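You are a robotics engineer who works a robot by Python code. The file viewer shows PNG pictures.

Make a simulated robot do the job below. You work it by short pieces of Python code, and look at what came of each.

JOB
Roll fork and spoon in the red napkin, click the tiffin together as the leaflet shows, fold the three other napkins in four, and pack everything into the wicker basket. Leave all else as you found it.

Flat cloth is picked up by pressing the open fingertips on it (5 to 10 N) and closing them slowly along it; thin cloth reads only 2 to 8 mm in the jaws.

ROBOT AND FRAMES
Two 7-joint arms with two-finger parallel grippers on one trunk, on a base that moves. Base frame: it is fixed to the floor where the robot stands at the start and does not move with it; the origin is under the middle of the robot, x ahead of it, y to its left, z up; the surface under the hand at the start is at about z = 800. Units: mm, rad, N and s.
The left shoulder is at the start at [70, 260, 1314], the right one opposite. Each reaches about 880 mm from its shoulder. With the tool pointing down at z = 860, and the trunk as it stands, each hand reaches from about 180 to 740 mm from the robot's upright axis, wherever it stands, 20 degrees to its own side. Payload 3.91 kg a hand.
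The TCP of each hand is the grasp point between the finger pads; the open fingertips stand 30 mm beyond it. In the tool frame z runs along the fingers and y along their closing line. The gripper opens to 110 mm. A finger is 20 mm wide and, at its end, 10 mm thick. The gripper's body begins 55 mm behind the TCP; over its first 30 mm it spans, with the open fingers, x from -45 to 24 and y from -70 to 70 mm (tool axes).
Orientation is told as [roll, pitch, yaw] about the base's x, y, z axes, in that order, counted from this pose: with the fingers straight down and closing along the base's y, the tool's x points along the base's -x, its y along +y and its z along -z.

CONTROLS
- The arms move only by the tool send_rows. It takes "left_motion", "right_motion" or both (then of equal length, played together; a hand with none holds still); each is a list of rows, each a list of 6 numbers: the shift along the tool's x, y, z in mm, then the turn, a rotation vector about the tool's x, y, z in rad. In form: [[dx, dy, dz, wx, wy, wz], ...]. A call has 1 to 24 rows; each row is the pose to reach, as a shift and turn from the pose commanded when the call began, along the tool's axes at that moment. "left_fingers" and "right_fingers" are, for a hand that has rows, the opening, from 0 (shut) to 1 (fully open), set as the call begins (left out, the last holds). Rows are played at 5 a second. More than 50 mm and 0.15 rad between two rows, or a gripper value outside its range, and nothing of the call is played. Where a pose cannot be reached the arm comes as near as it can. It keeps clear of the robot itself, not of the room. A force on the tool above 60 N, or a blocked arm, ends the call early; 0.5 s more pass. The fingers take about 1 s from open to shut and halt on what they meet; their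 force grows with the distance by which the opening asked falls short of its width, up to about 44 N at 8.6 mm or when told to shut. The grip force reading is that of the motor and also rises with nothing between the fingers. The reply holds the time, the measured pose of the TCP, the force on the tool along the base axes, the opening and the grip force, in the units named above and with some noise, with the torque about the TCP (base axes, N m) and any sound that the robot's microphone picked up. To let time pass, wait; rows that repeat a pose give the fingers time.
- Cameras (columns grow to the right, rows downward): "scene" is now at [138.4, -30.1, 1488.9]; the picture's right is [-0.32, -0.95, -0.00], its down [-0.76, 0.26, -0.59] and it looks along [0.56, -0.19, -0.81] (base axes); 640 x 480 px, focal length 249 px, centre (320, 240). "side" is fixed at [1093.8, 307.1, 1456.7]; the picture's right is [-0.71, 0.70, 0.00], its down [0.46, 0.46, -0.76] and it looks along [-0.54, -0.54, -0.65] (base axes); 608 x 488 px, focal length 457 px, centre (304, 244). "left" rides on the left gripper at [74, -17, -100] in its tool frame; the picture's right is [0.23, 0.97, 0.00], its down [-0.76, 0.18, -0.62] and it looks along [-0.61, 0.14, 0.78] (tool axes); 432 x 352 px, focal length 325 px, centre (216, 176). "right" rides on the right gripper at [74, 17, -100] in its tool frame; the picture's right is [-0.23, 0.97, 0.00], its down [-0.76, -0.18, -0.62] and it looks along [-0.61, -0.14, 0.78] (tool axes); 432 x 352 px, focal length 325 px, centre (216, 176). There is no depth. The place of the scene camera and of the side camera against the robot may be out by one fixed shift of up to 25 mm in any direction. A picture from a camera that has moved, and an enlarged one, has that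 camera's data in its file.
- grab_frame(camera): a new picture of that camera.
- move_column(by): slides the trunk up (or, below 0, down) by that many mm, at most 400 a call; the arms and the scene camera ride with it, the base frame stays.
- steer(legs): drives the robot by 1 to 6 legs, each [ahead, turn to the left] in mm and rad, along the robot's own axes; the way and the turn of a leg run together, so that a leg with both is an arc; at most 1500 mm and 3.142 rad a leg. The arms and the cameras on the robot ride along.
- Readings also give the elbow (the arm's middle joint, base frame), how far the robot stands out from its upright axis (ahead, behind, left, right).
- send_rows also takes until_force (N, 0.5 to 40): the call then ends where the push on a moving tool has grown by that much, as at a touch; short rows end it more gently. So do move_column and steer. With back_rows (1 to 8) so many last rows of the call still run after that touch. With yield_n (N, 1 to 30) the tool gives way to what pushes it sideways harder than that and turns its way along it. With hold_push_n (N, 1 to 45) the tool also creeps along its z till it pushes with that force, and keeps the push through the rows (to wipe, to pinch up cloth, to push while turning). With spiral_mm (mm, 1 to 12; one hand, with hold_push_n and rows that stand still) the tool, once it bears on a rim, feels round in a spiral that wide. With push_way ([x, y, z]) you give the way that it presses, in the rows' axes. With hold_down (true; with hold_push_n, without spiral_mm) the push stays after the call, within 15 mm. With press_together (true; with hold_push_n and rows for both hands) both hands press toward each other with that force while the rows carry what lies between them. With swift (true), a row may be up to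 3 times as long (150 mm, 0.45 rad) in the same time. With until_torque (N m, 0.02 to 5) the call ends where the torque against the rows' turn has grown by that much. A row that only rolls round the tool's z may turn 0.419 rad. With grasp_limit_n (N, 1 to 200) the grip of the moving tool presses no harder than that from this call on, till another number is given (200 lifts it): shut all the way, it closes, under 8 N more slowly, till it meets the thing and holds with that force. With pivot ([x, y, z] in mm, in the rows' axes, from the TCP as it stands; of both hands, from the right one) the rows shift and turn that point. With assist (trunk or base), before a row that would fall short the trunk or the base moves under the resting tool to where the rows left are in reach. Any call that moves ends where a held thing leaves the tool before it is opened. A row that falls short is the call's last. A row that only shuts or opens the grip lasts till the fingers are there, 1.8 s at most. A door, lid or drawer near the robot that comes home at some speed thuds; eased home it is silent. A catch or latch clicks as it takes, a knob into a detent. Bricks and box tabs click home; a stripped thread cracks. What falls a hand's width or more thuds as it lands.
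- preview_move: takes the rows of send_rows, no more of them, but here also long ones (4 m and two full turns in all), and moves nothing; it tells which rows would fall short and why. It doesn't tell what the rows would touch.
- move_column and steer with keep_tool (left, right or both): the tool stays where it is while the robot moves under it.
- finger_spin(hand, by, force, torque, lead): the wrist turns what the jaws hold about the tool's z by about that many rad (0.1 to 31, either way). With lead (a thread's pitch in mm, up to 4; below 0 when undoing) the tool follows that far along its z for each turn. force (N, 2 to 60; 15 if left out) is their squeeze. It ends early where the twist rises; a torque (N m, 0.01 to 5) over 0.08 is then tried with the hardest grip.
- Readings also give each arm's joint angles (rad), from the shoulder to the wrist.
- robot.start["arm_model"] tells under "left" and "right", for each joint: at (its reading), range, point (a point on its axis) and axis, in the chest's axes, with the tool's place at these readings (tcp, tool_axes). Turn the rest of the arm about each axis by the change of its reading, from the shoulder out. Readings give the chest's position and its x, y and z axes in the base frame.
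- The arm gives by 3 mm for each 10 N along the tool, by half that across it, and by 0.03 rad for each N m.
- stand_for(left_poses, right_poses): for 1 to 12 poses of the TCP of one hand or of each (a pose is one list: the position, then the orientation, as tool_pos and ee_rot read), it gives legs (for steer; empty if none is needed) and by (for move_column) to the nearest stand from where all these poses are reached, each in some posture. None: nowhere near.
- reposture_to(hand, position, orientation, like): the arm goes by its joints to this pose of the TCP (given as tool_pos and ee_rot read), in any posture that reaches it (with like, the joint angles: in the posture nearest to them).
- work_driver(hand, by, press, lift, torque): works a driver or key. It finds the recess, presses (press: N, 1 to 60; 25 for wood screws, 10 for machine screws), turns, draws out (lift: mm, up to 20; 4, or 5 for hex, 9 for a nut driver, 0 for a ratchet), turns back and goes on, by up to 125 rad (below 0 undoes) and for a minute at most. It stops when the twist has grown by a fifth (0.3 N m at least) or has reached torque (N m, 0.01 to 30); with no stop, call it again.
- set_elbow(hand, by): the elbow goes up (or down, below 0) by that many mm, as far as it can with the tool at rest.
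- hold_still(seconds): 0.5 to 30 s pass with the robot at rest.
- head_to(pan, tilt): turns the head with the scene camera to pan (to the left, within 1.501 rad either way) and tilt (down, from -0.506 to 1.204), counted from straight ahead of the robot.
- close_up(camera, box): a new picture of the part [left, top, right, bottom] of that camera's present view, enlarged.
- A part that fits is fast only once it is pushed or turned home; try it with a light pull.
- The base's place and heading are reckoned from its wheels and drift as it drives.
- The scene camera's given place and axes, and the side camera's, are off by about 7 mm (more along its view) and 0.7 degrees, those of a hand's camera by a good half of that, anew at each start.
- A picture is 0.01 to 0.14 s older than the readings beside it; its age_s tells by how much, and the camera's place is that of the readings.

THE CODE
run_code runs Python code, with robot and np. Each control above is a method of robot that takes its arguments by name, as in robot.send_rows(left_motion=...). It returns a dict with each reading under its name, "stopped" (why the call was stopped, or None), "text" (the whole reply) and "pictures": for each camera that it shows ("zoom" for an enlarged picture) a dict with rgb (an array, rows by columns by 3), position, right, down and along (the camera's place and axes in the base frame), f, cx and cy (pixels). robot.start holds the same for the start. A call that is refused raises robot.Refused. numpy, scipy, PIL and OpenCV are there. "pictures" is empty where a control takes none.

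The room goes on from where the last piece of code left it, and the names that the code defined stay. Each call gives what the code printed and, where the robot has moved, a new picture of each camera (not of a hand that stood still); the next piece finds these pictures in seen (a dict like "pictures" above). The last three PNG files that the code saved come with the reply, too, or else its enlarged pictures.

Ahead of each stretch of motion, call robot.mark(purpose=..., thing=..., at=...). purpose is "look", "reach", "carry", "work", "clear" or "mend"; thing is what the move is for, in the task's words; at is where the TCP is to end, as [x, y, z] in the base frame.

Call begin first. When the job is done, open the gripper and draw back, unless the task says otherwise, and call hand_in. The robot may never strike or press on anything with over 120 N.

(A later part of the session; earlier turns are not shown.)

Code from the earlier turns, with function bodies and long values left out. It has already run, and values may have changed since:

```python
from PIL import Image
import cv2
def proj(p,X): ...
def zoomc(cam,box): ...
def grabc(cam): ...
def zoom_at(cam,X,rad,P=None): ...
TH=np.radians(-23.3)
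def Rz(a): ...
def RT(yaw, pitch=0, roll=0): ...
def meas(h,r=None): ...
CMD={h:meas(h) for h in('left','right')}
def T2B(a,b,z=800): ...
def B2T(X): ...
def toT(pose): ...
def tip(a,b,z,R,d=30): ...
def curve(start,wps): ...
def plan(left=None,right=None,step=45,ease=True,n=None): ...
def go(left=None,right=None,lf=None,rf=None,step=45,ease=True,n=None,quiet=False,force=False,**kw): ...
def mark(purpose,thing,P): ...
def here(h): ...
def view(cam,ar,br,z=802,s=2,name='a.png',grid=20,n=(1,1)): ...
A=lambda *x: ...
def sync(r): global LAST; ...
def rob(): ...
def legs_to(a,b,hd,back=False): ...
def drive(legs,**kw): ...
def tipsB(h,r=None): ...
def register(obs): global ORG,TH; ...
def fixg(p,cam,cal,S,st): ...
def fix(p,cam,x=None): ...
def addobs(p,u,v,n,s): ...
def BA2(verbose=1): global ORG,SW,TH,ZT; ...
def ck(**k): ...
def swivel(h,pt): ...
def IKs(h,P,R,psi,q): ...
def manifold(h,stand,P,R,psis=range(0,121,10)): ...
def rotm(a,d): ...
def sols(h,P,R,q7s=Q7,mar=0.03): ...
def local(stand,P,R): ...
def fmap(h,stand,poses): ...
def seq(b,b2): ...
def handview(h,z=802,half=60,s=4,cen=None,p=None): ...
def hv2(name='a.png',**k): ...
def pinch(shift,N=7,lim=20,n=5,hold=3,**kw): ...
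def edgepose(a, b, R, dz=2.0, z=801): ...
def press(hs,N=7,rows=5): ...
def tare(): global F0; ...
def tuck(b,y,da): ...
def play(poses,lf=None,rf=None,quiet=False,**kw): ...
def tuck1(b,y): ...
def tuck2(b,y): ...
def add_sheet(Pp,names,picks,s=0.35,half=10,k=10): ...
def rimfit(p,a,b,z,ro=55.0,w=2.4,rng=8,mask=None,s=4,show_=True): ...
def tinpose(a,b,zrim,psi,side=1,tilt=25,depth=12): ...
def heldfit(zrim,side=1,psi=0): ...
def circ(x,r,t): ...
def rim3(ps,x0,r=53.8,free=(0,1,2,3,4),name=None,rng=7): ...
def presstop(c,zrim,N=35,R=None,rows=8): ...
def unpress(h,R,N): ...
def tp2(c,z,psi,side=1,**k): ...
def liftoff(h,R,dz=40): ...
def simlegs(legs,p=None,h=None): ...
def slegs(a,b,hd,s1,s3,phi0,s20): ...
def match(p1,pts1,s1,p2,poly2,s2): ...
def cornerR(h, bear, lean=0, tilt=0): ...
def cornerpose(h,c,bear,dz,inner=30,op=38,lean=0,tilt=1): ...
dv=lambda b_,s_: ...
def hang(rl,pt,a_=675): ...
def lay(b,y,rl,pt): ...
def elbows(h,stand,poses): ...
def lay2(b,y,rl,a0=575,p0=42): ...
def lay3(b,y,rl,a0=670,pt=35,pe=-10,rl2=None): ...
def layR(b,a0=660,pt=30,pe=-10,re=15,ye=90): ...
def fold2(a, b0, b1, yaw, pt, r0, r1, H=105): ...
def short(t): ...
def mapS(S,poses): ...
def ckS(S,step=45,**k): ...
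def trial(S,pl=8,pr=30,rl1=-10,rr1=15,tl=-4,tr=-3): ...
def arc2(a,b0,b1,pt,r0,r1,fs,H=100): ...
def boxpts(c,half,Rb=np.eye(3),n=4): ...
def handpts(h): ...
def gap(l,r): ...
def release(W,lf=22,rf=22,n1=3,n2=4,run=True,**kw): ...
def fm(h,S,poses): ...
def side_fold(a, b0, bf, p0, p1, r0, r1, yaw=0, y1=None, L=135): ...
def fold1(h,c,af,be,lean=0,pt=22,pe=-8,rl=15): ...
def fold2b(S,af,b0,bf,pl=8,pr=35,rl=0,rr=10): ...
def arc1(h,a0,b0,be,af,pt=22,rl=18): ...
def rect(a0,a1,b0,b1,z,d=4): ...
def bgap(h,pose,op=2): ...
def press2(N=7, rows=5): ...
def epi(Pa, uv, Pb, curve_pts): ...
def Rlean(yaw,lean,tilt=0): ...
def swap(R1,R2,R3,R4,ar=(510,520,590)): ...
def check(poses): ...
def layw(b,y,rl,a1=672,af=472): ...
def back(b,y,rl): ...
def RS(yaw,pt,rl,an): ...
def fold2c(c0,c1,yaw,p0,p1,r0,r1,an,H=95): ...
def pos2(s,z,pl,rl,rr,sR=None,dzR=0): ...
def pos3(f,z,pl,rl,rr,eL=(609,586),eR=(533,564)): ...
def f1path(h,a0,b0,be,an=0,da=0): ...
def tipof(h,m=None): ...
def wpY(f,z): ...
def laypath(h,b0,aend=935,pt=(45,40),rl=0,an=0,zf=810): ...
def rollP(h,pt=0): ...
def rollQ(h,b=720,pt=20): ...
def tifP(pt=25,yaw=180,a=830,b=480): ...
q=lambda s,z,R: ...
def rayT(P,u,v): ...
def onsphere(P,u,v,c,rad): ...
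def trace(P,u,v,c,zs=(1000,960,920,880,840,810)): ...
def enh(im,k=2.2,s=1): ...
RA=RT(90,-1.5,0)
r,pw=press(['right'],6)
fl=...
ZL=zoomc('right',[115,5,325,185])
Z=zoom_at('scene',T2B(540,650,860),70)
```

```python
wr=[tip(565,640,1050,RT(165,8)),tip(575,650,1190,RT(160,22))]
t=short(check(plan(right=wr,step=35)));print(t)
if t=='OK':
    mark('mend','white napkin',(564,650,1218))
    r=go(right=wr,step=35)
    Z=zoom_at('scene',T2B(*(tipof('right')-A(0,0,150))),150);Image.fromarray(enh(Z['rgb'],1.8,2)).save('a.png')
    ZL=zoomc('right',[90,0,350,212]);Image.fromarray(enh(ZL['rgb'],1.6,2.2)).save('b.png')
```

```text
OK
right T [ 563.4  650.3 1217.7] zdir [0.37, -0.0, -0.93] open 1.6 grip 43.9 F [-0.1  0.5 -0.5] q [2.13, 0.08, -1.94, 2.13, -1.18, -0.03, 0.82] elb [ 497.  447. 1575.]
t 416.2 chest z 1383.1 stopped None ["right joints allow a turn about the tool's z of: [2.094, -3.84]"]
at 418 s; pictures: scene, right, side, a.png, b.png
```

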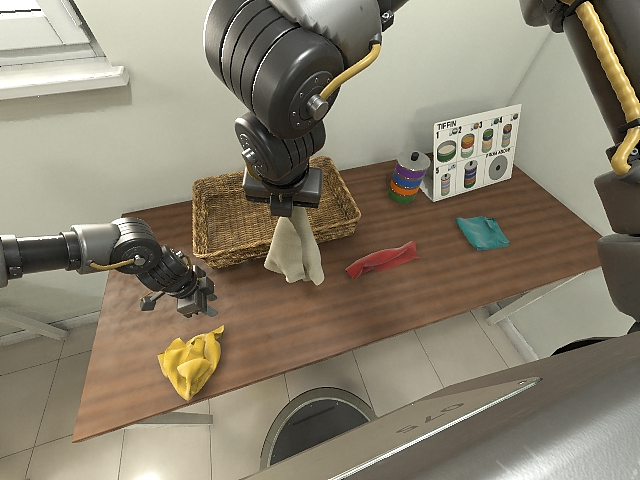

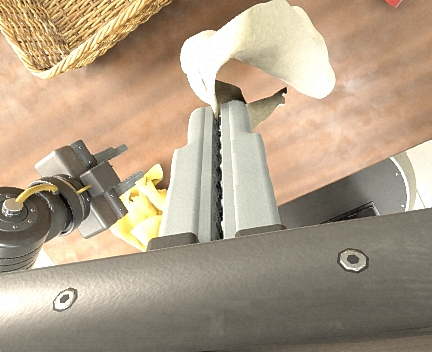

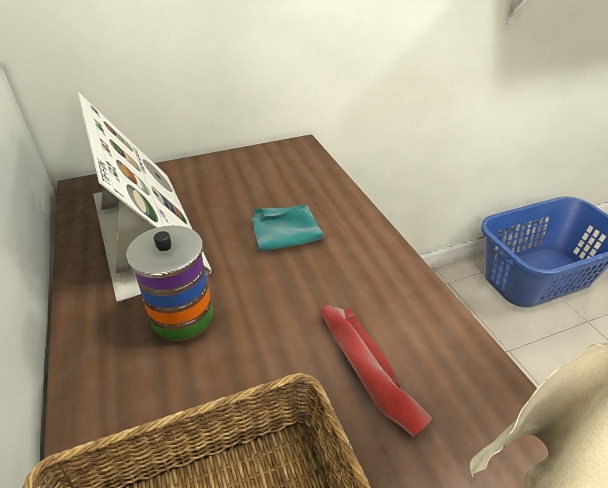

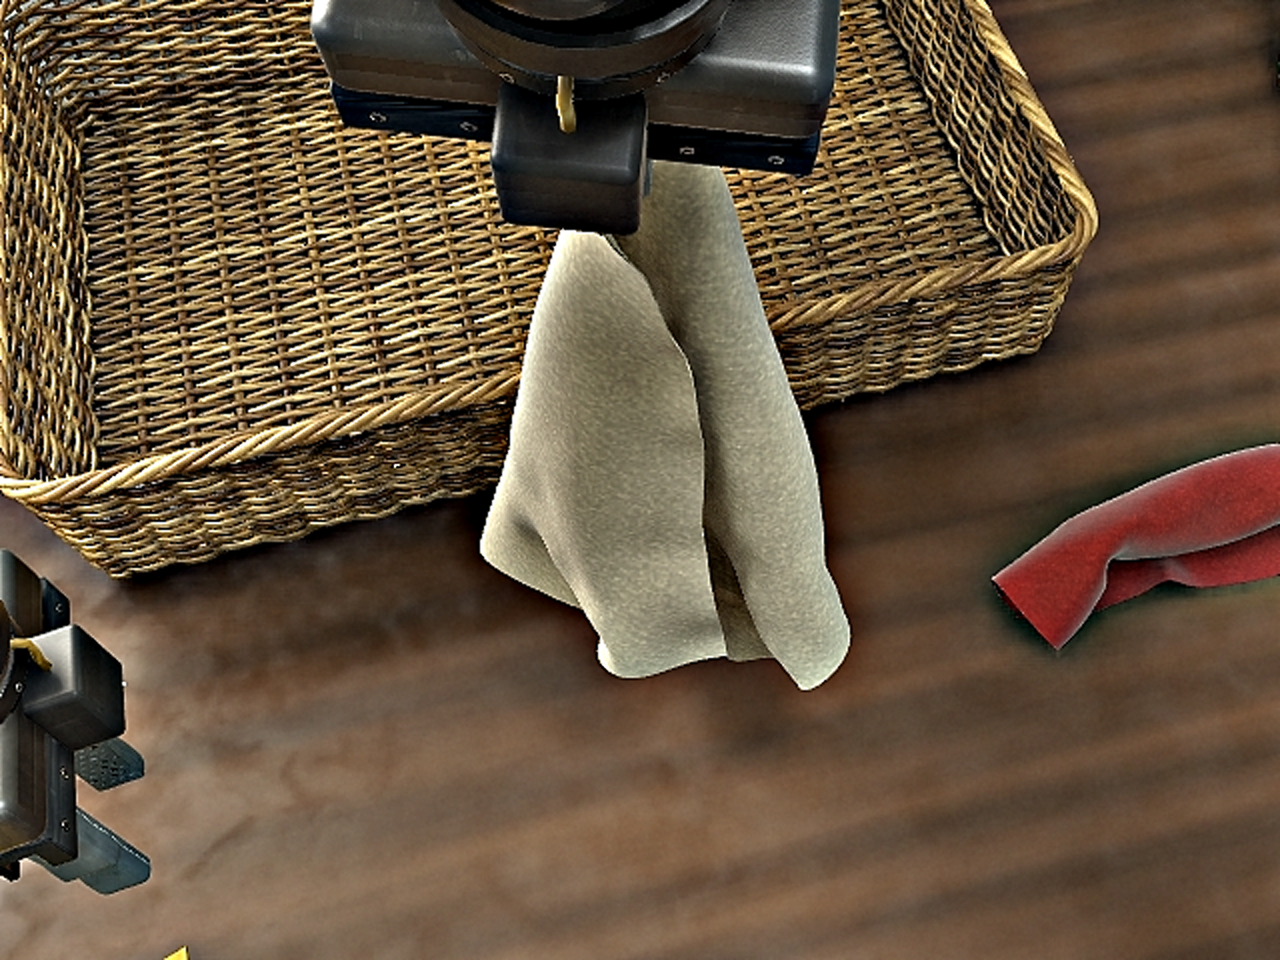

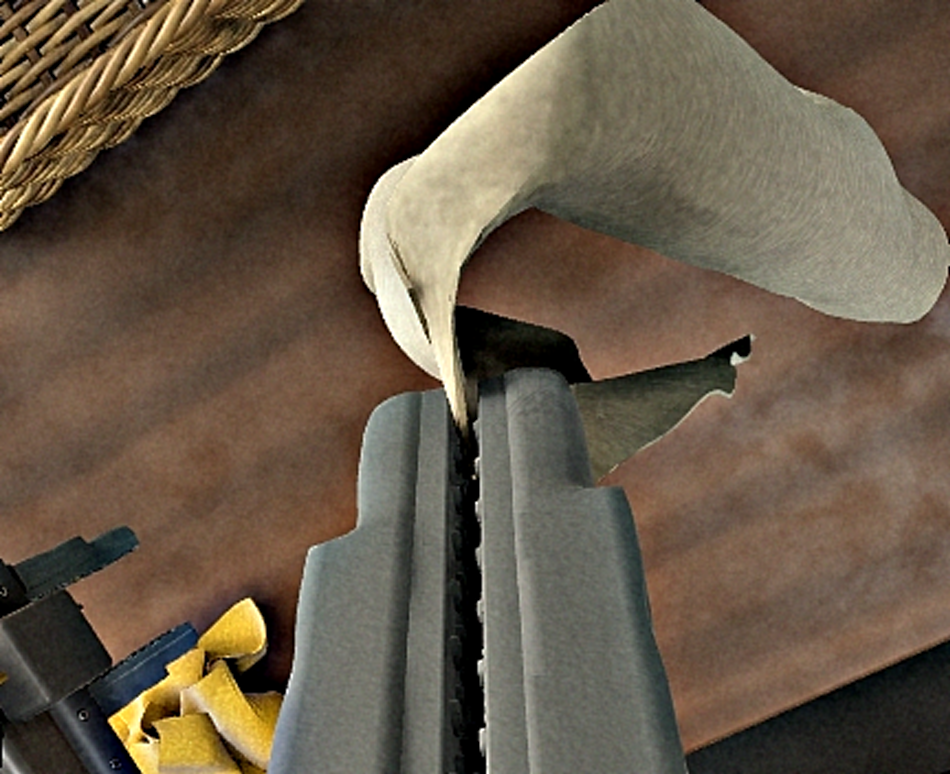

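```python
def tri2(*obs):
    M=np.zeros((3,3));v=np.zeros(3);R_=[]
    for P,u,w in obs:
        o,d=rayT(P,u,w);Q=np.eye(3)-np.outer(d,d);M+=Q;v+=Q@o;R_.append((o,Q))
    X=np.linalg.solve(M,v);return X.round(1),[round(float(np.linalg.norm(Q@(X-o))),1) for o,Q in R_]
g=tipof('right');print(g)
ZS=zoomc('side',[440,330,608,488]);Image.fromarray(enh(ZS['rgb'],1.8,1.5)).save('c.png')
X=tri2((Z,725/2,657/2),(ZL,752/2.2,337/2.2));print('near corner',X,np.linalg.norm(X[0]-g))
X=tri2((Z,805/2,688/2),(ZL,900/2.2,320/2.2));print('right lobe',X,np.linalg.norm(X[0]-g))
Ps=grabc('side')
for nm,(u,v) in {'near':(725,657),'rl':(805,688),'rl2':(850,635),'left':(482,552),'b':(620,678)}.items():
    X=tri2((Z,u/2,v/2),(Ps,473,475));print(nm,X,np.linalg.norm(X[0]-g).round(), trace(Z,u/2,v/2,g,(1000,950,900,850,810)))
print(B2T(Ps['position']))
```

```text
[ 574.5  650.2 1189.9]
near corner (array([548.3, 628.2, 934.9]), [2.8, 2.8]) 257.2457458594706
right lobe (array([529.8, 593.6, 925.2]), [9.0, 9.0]) 274.317474815128
near (array([590.4, 599. , 866.1]), [26.2, 26.2]) 328.0 [([516.0, 637.0, 1000.0], 199), ([541.0, 632.0, 950.0], 243), ([566.0, 628.0, 900.0], 291), ([592.0, 623.0, 850.0], 341), ([612.0, 620.0, 810.0], 383)]
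rl (array([576.1, 577. , 833.3]), [13.1, 13.1]) 364.0 [([496.0, 613.0, 1000.0], 209), ([519.0, 606.0, 950.0], 250), ([542.0, 599.0, 900.0], 296), ([565.0, 592.0, 850.0], 345), ([584.0, 587.0, 810.0], 385)]
rl2 (array([584.7, 566.1, 849.9]), [1.9, 1.9]) 350.0 [([511.0, 591.0, 1000.0], 209), ([536.0, 582.0, 950.0], 252), ([560.0, 573.0, 900.0], 300), ([585.0, 564.0, 850.0], 351), ([605.0, 557.0, 810.0], 392)]
left (array([628.8, 658.2, 966. ]), [59.8, 59.8]) 230.0 [([587.0, 713.0, 1000.0], 200), ([618.0, 716.0, 950.0], 252), ([650.0, 718.0, 900.0], 307), ([682.0, 721.0, 850.0], 363), ([707.0, 723.0, 810.0], 409)]
b (array([593.4, 626. , 884.6]), [48.8, 48.8]) 307.0 [([519.0, 675.0, 1000.0], 199), ([545.0, 674.0, 950.0], 243), ([570.0, 673.0, 900.0], 291), ([596.0, 672.0, 850.0], 341), ([616.0, 672.0, 810.0], 383)]
[ 882.1  730.9 1459.5]
at 422 s; pictures: c.png
```

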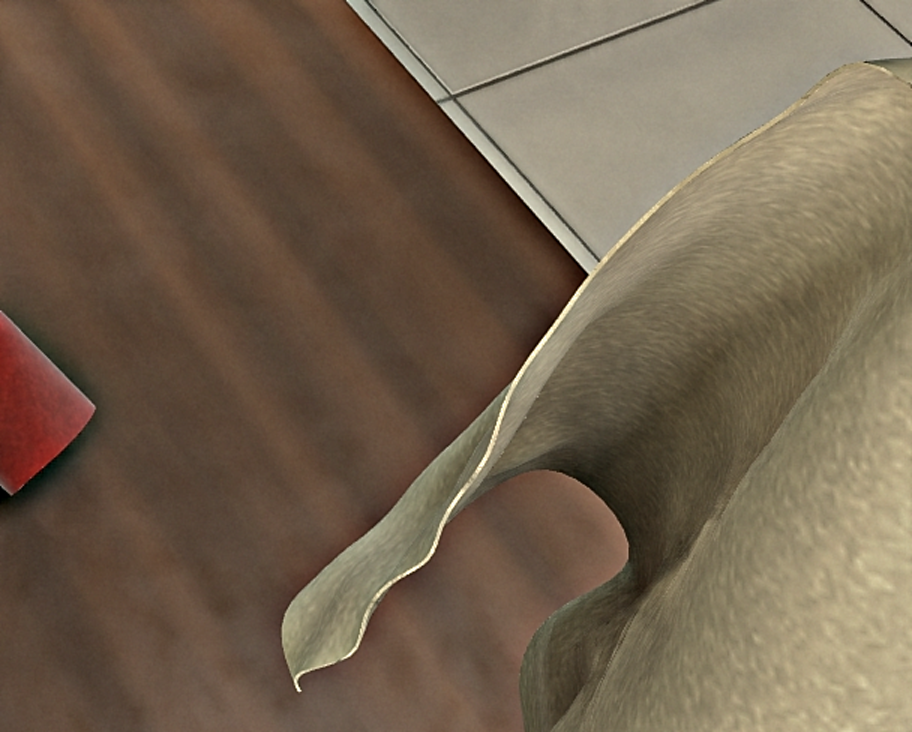

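```python
Z=zoom_at('scene',T2B(*(g-A(0,0,170))),130);ZL=zoomc('right',[150,0,380,187]);ZS=zoomc('side',[440,330,608,488])
for d in (260,275,290): print(d,onsphere(ZS,298/1.5,690/1.5,g,d))
def drawray(P,u,v,targets,zs=(880,900,920,940,960,980)):
    o,d=rayT(P,u,v);out=[]
    for Q,s in targets:
        im=enh(Q['rgb'],1.6,s).copy()
        for z in zs:
            X=o+(z-o[2])/d[2]*d;uv=proj(Q,T2B(*X))*s;c=(int(uv[0]),int(uv[1]));cv2.circle(im,c,3,(255,0,255),-1);cv2.putText(im,str(z),(c[0]+4,c[1]),0,0.4,(0,255,255),1)
        out.append(im)
    return out
i1,i2=drawray(ZS,298/1.5,690/1.5,[(Z,1.6),(ZL,2.2)]);Image.fromarray(i1).save('a.png');Image.fromarray(i2).save('b.png')
```

```text
260 (158, array([  55.,  -53., -248.]), array([231.,  40., 113.]))
275 (158, array([  47.,  -58., -265.]), array([239.,  44., 129.]))
290 (158, array([  39.,  -62., -281.]), array([247.,  48., 145.]))
at 422 s; pictures: a.png, b.png
```

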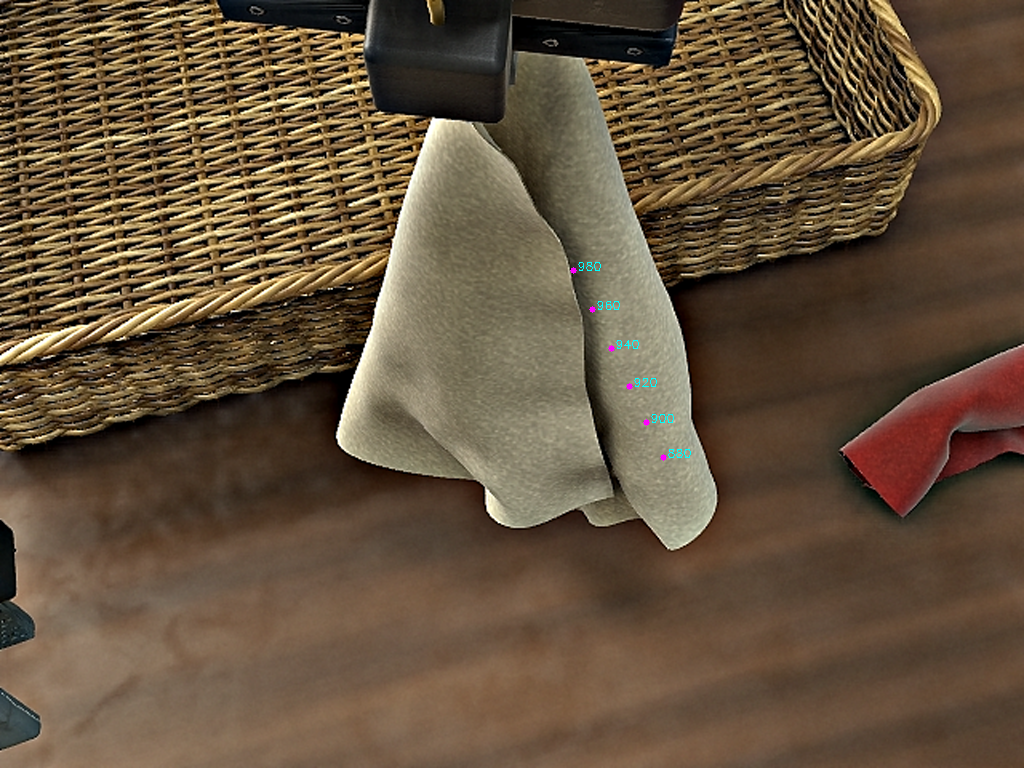

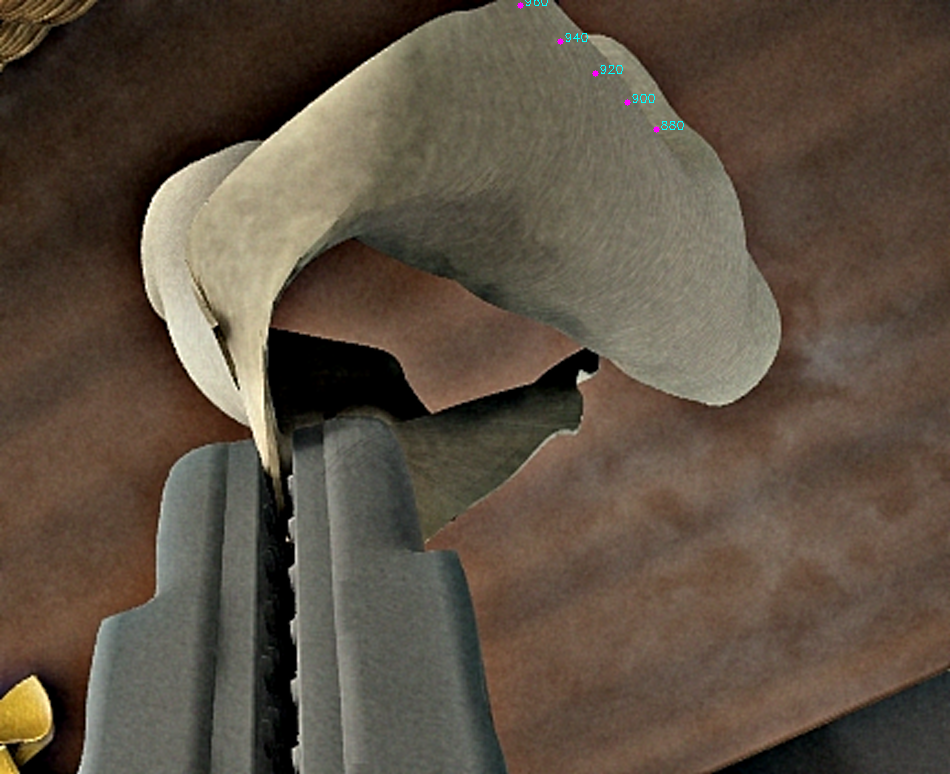

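```python
RG_=RS(-90,0,-60,20)
wr=[tip(575,600,1190,RT(268,18))];wl=[tip(575,765,955,RG_)]
ps=plan(left=wl,right=wr,step=35);t=short(check(ps));print(len(ps['left']),t,[gap(l,r) for l,r in zip(ps['left'],ps['right'])][::3])
if t=='OK':
    mark('mend','white napkin',wl[0][0])
    r=play(ps,lf=50)
    g=tipof('right')
    Z=zoom_at('scene',T2B(*(g-A(0,-40,190))),130);Image.fromarray(enh(Z['rgb'],1.8,1.8)).save('a.png')
    ZL=grabc('left');Image.fromarray(enh(ZL['rgb'],1.6,2.2)).save('b.png')
```

```text
19 OK [221.6, 235.5, 248.9, 253.9, 250.5, 248.3, 248.1]
left T [566.3 789.1 970.2] zdir [0.3, -0.81, -0.5] open 50.0 grip 0.0 F [-0.1 -0.5  1.4] q [1.06, 0.71, -1.89, 1.81, 0.0, -0.07, 1.01] elb [ 411. 1191. 1227.]
right T [ 566.8  599.9 1218.5] zdir [0.31, -0.0, -0.95] open 1.6 grip 44.2 F [-0.3  0.4 -0.2] q [2.17, 0.22, -2.02, 2.17, -1.11, 0.02, -1.18] elb [ 490.  394. 1584.]
t 426.2 chest z 1383.6 stopped None ["left joints allow a turn about the tool's z of: [4.189, -2.094]", "right joints allow a turn about the tool's z of: [4.189, -1.745]"]
at 428 s; pictures: scene, right, left, side, a.png, b.png
```

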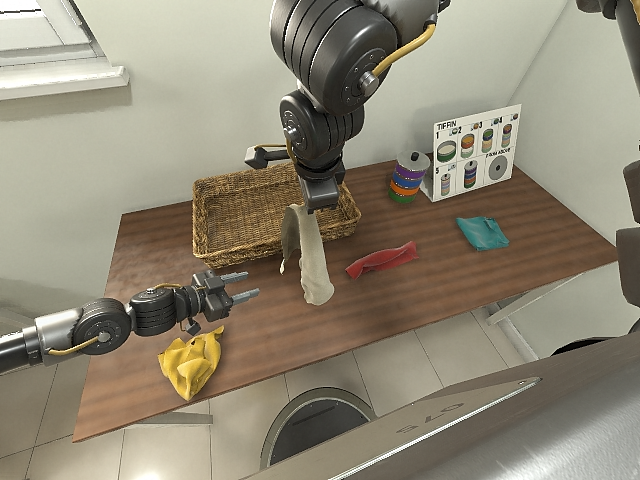

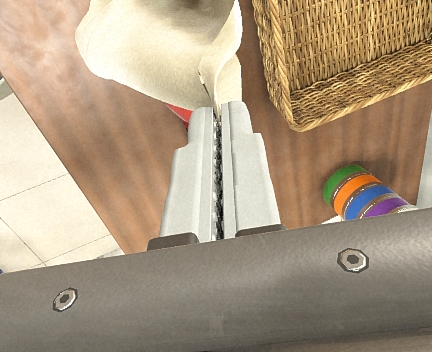

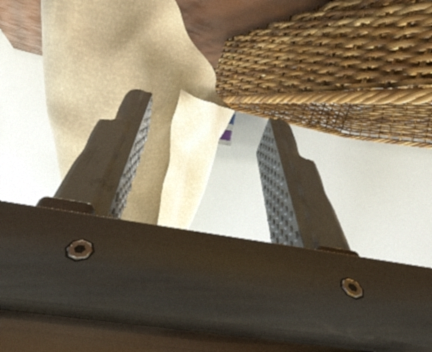

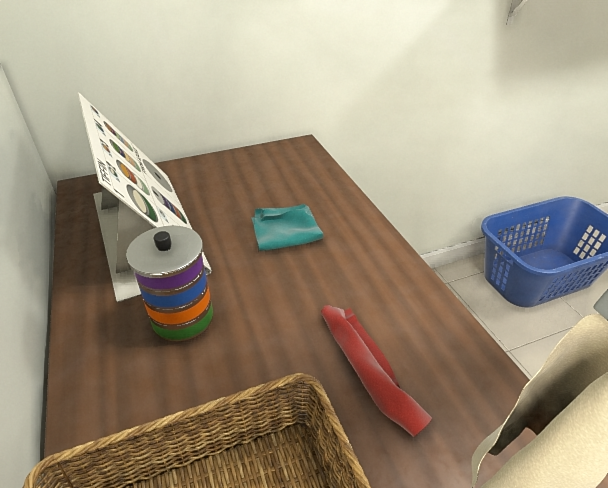

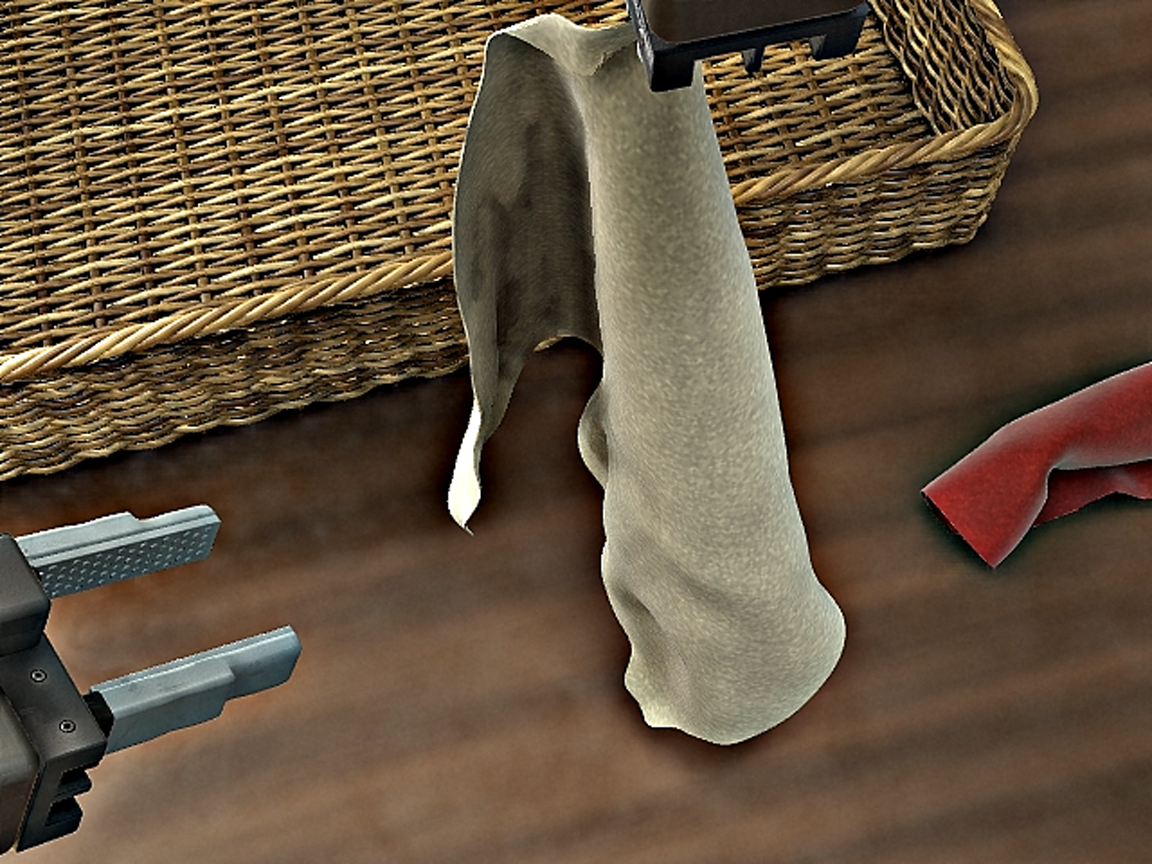

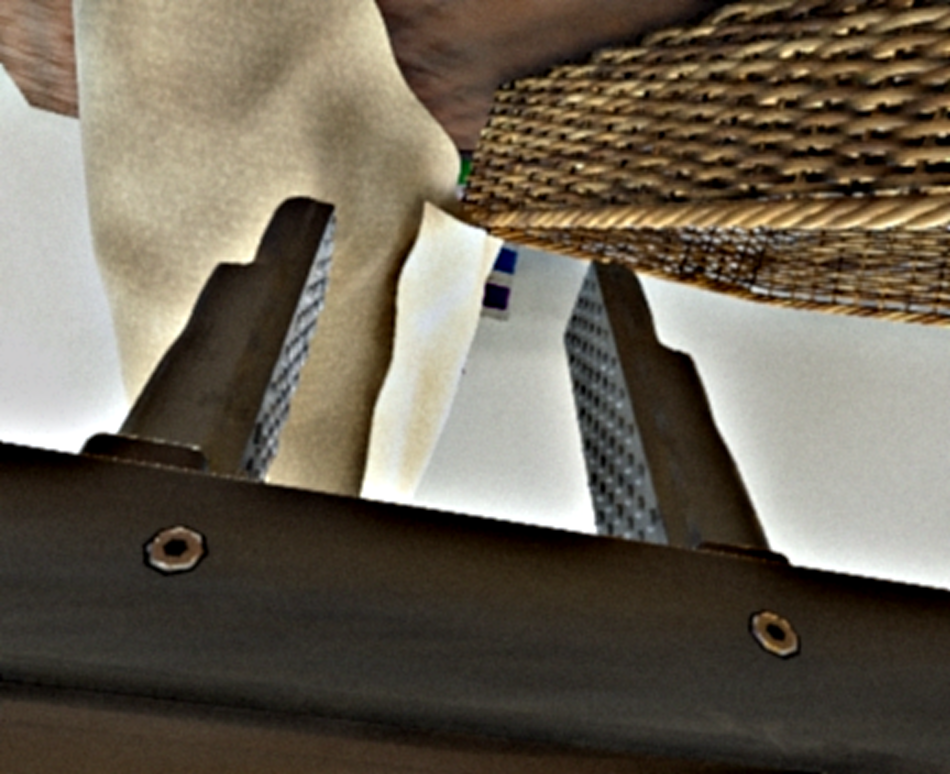

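```python
Bc=tri2((Z,470/1.8,533/1.8),(ZL,425/2.2,202/2.2));print(Bc,np.linalg.norm(Bc[0]-g))
i1,=drawray(ZL,503/2.2,240/2.2,[(Z,1.8)],zs=(920,925,930,935,940,945))
def drawdist(P,u,v,Q,s,im,ds):
    o,d=rayT(P,u,v)
    for t in ds:
        X=o+t*d;uv=proj(Q,T2B(*X))*s;c=(int(uv[0]),int(uv[1]));cv2.circle(im,c,2,(255,0,255),-1);cv2.putText(im,str(X.round().astype(int).tolist()),(c[0]+4,c[1]-3*(int(t/10)%3)),0,0.3,(0,255,255),1)
im=enh(Z['rgb'],1.6,3).copy()
for (u,v) in [(503,240),(398,290),(372,420)]: drawdist(ZL,u/2.2,v/2.2,Z,3,im,np.arange(215,275,15))
Image.fromarray(im[400:1000,550:1150]).resize((1200,1200)).save('a.png')
```

```text
(array([593.6, 685. , 929.3]), [5.5, 5.5]) 274.8025441582896
at 428 s; pictures: a.png
```

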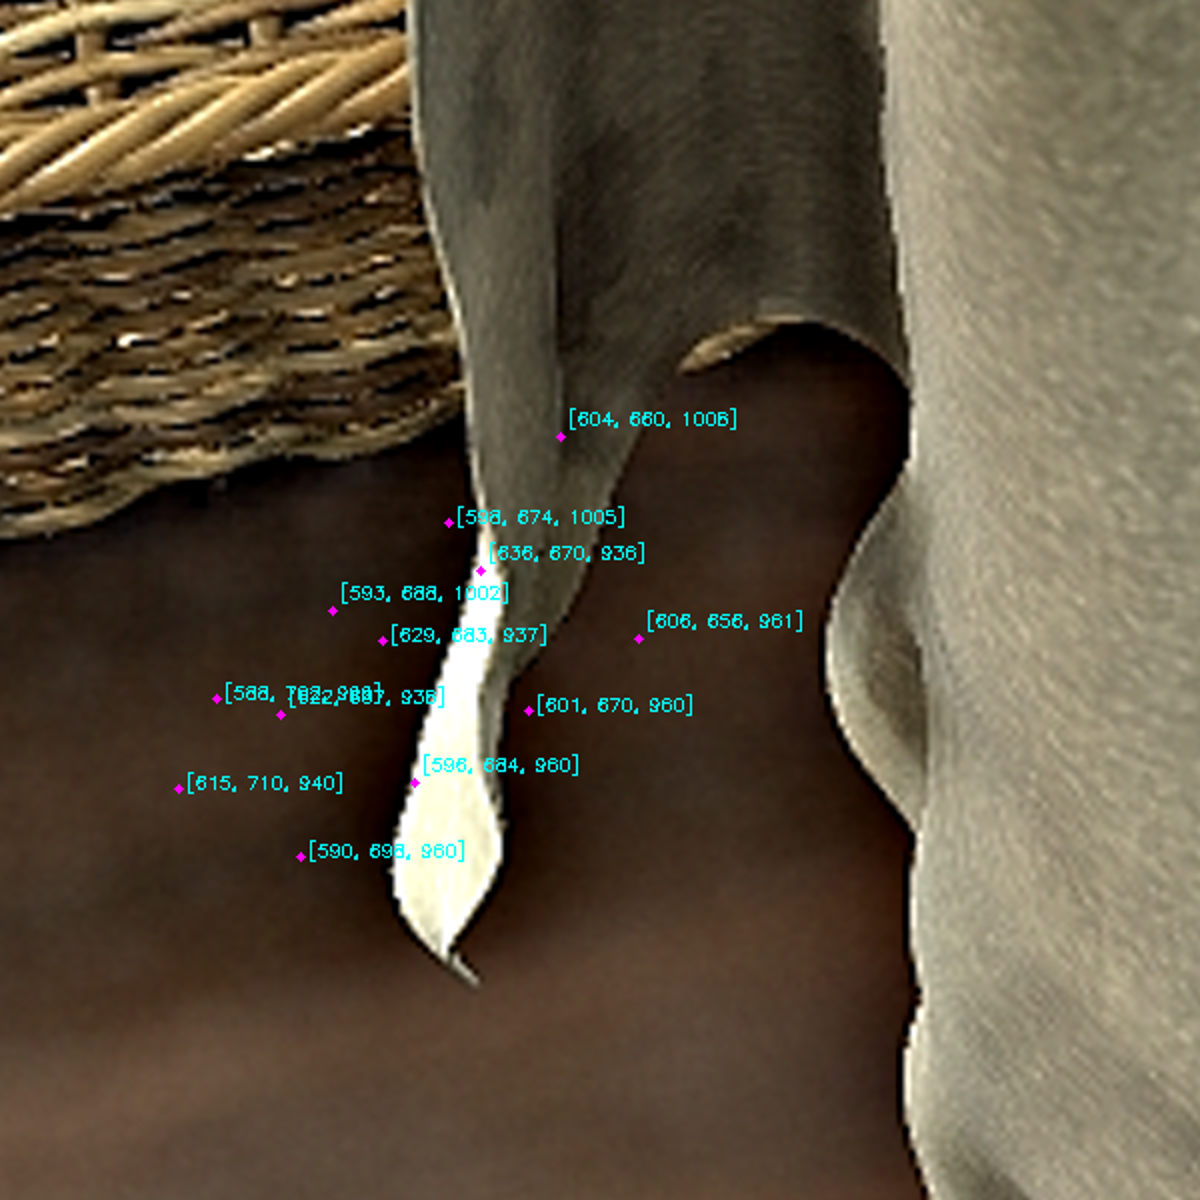

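```python
RG_=RS(-90,0,-68,65)
tg=A(617,677,937);d=RG_[:,2]
wl=[tip(*(tg-58*d),RG_)]
print(wl[0][0],short(check(plan(left=wl+[tip(*tg,RG_)]))))
mark('mend','white napkin',wl[0][0])
r=go(left=wl,step=35)
Z=zoom_at('scene',T2B(590,680,950),70);Image.fromarray(enh(Z['rgb'],1.8,1.6)).save('a.png')
ZL=grabc('left');Image.fromarray(enh(ZL['rgb'],1.6,2.2)).save('b.png')
```

```text
[543.1 711.5 970. ] OK
left T [542.9 711.6 969.6] zdir [0.84, -0.39, -0.38] open 50.0 grip 0.0 F [ 1.2 -0.5  2.5] q [0.52, 0.34, -1.72, 1.88, 1.05, -0.78, 0.33] elb [ 331. 1060. 1063.]
t 431.7 chest z 1383.6 stopped None ["left joints allow a turn about the tool's z of: [3.491, -3.142]"]
at 432 s; pictures: scene, left, side, a.png, b.png
```

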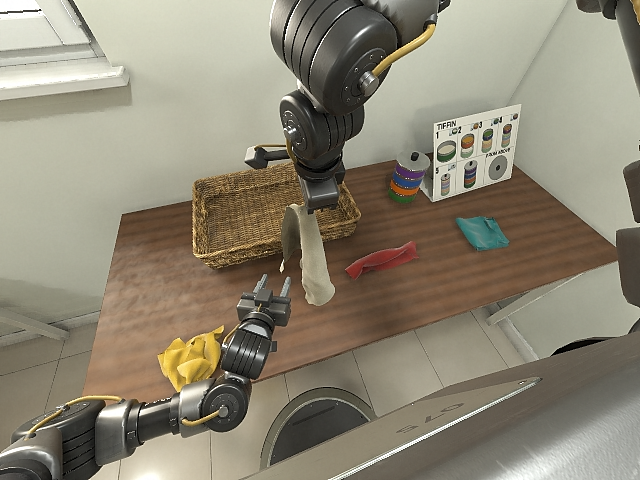

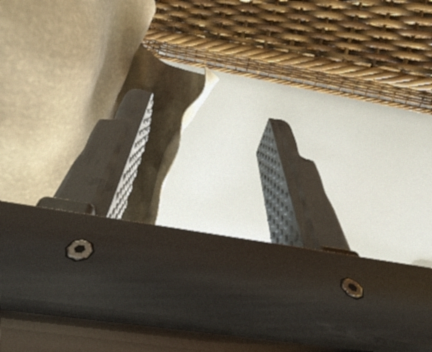

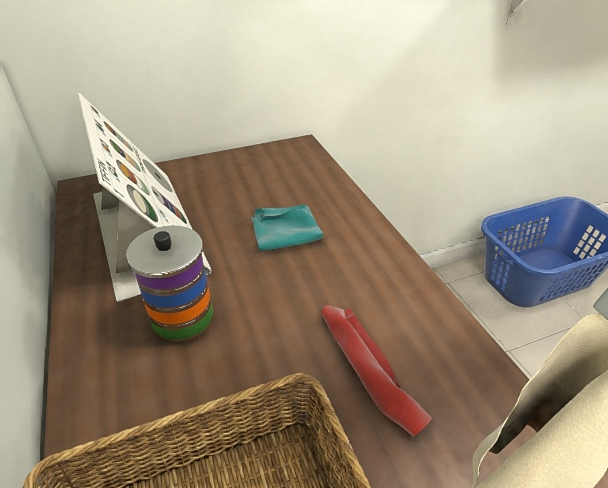

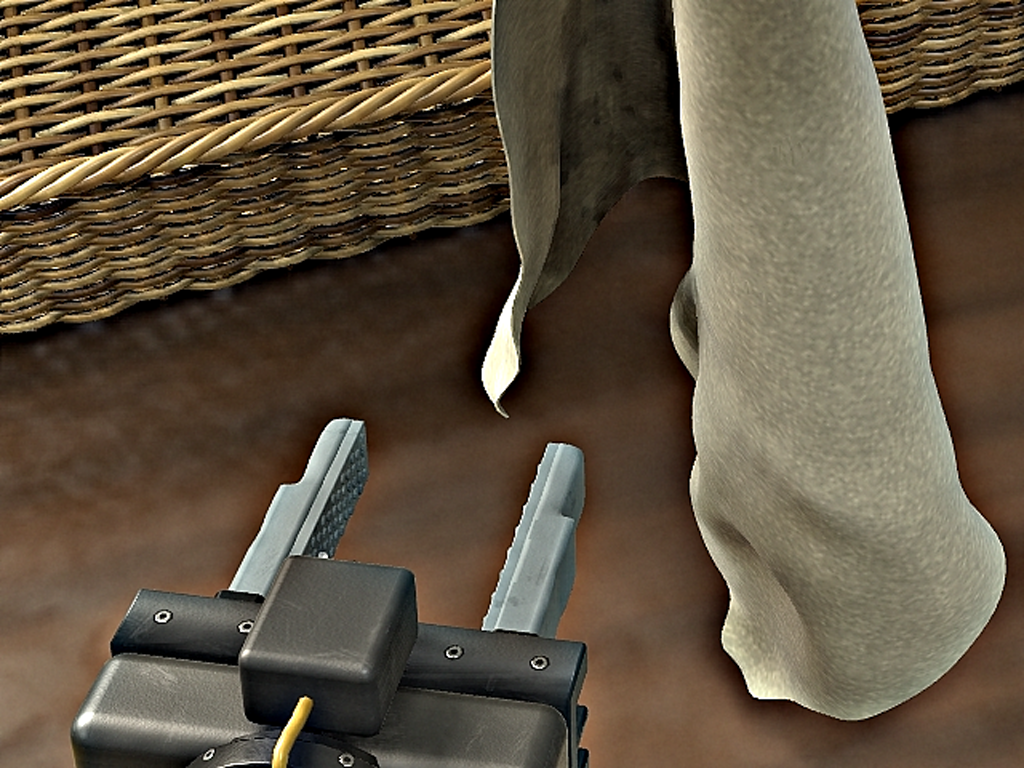

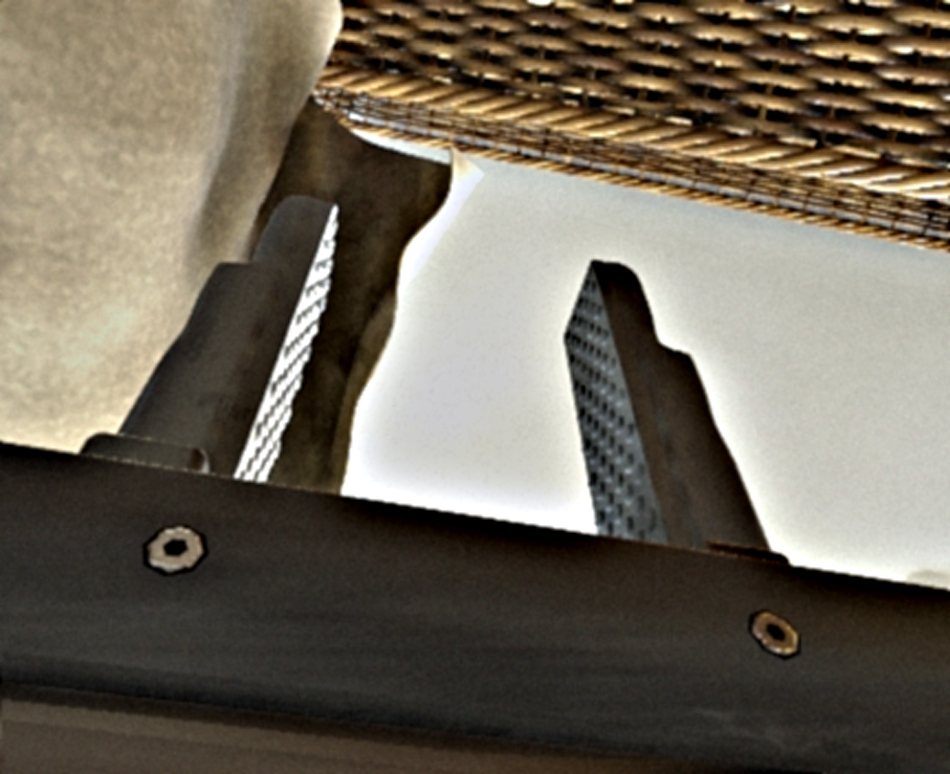

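```python
Bc=tri2((Z,506/1.6,417/1.6),(ZL,453/2.2,150/2.2));print(Bc)
Bc2=tri2((Z,482/1.6,378/1.6),(ZL,483/2.2,173/2.2));print(Bc2)
p,R=here('left');print(R.T@(Bc[0]-tipof('left')),R.T@(Bc2[0]-tipof('left')))
# check of the scene camera against the fingertips
for s in(1,-1):
    X=tipof('left')+R@A(-10,s*25,0);print(proj(Z,T2B(*X))*1.6)
```

```text
(array([591.2, 684.8, 932.2]), [1.2, 1.2])
(array([604. , 688.6, 935.5]), [1.1, 1.1])
[14.  -4.  35.1] [ 7.2  4.9 43.1]
[364.  417.2]
[542.3 438.2]
at 432 s; pictures: none, as the robot has not moved
```

```python
tg=tipof('left')+RG_@A(2,-1,56)
mark('mend','white napkin',tip(*tg,RG_)[0])
go(left=[tip(*tg,RG_)],step=22,quiet=True)
r=play({'left':[CMD['left']]*3},lf=0,grasp_limit_n=40)
Z=zoom_at('scene',T2B(590,680,950),70);Image.fromarray(enh(Z['rgb'],1.8,1.6)).save('a.png')
```

```text
left T [589.1 689.3 946.1] zdir [0.84, -0.39, -0.38] open 1.6 grip 44.6 F [ 1.1 -0.8  2.6] q [0.58, 0.28, -1.68, 1.68, 0.85, -0.75, 0.56] elb [ 355. 1039. 1071.]
t 434.3 chest z 1383.2 stopped None ["left joints allow a turn about the tool's z of: [4.189, -3.142]"]
at 434 s; pictures: scene, left, side, a.png
```

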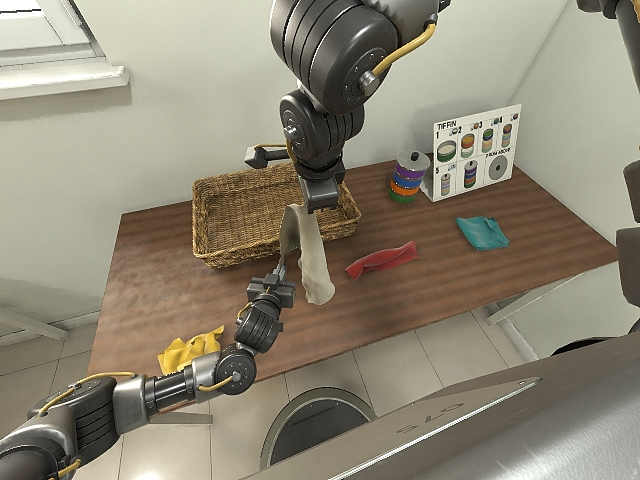

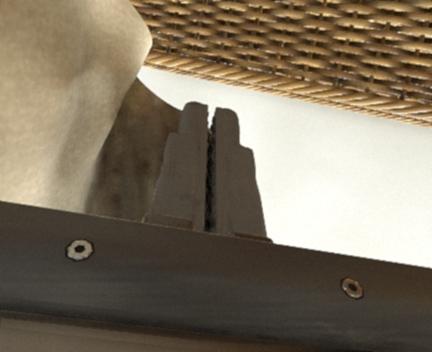

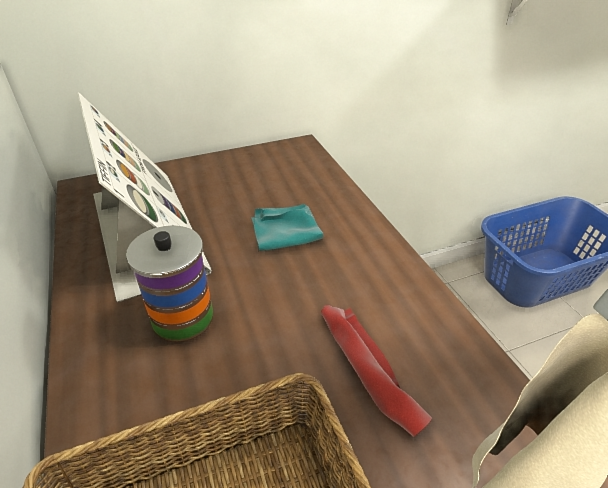

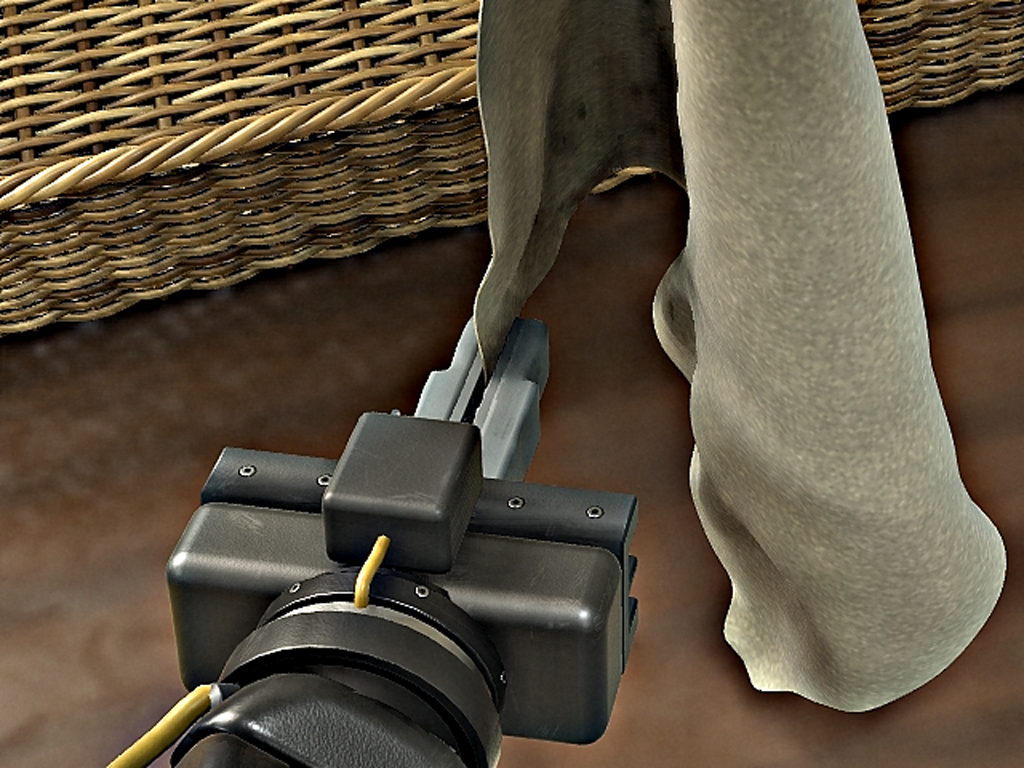

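```python
wl=[tip(615,745,975,RS(-90,0,-55,42)),tip(620,800,1050,RS(-90,4,-32,15)),tip(625,813,1115,RT(-90,12,-10))]
wr=[tip(590,575,1170,RT(269,16)),tip(610,548,1140,RT(270,14)),tip(625,535,1115,RT(270,12))]
ps=plan(left=wl,right=wr,step=30);t=short(check(ps))
tp=lambda p:toT(p)[0]+30*toT(p)[1][:,2]
print(t,[(round(np.linalg.norm(tp(l)-tp(r))),gap(l,r)) for l,r in zip(ps['left'],ps['right'])])
```

```text
OK [(267, 189.5), (265, 191.0), (263, 194.3), (262, 197.4), (260, 201.2), (260, 205.7), (261, 211.8), (262, 218.1), (264, 212.6), (266, 205.7), (267, 197.6), (267, 187.5), (268, 176.8), (270, 167.4), (273, 159.2), (276, 151.7), (278, 148.0)]
at 434 s; pictures: scene, side
```

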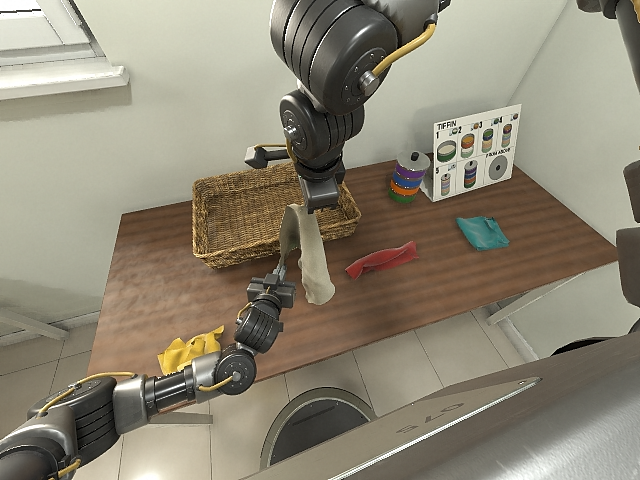

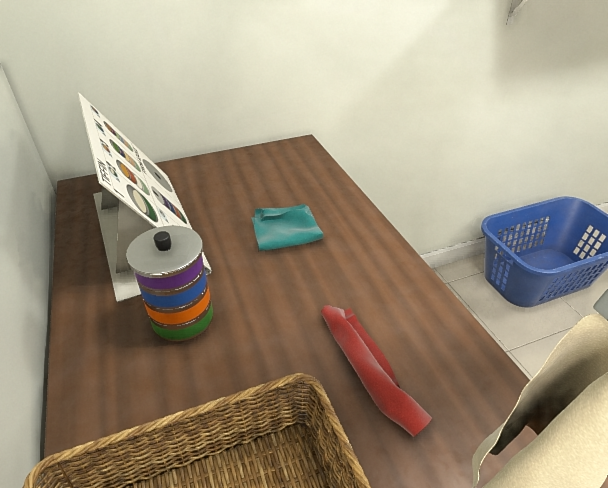

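```python
mark('mend','white napkin',wl[-1][0])
r=play(ps)
Z=zoom_at('scene',T2B(625,675,990),170);Image.fromarray(enh(Z['rgb'],1.5,1.8)).save('a.png')
```

```text
left T [ 619.4  818.1 1144.5] zdir [0.21, -0.17, -0.96] open 1.6 grip 44.0 F [-0.6 -0.6  0.1] q [1.71, 0.4, -1.72, 1.88, -1.25, -0.09, 1.47] elb [ 509. 1088. 1430.]
right T [ 618.4  535.1 1143.8] zdir [0.21, -0.0, -0.98] open 1.6 grip 43.7 F [-0.3  0.3  0.2] q [2.0, 0.36, -2.17, 1.98, -1.03, -0.01, -1.56] elb [ 510.  337. 1518.]
t 438.3 chest z 1383.6 stopped None ["left joints allow a turn about the tool's z of: [4.538, -1.571]", "right joints allow a turn about the tool's z of: [4.538, -1.396]"]
at 439 s; pictures: scene, right, left, side, a.png
```

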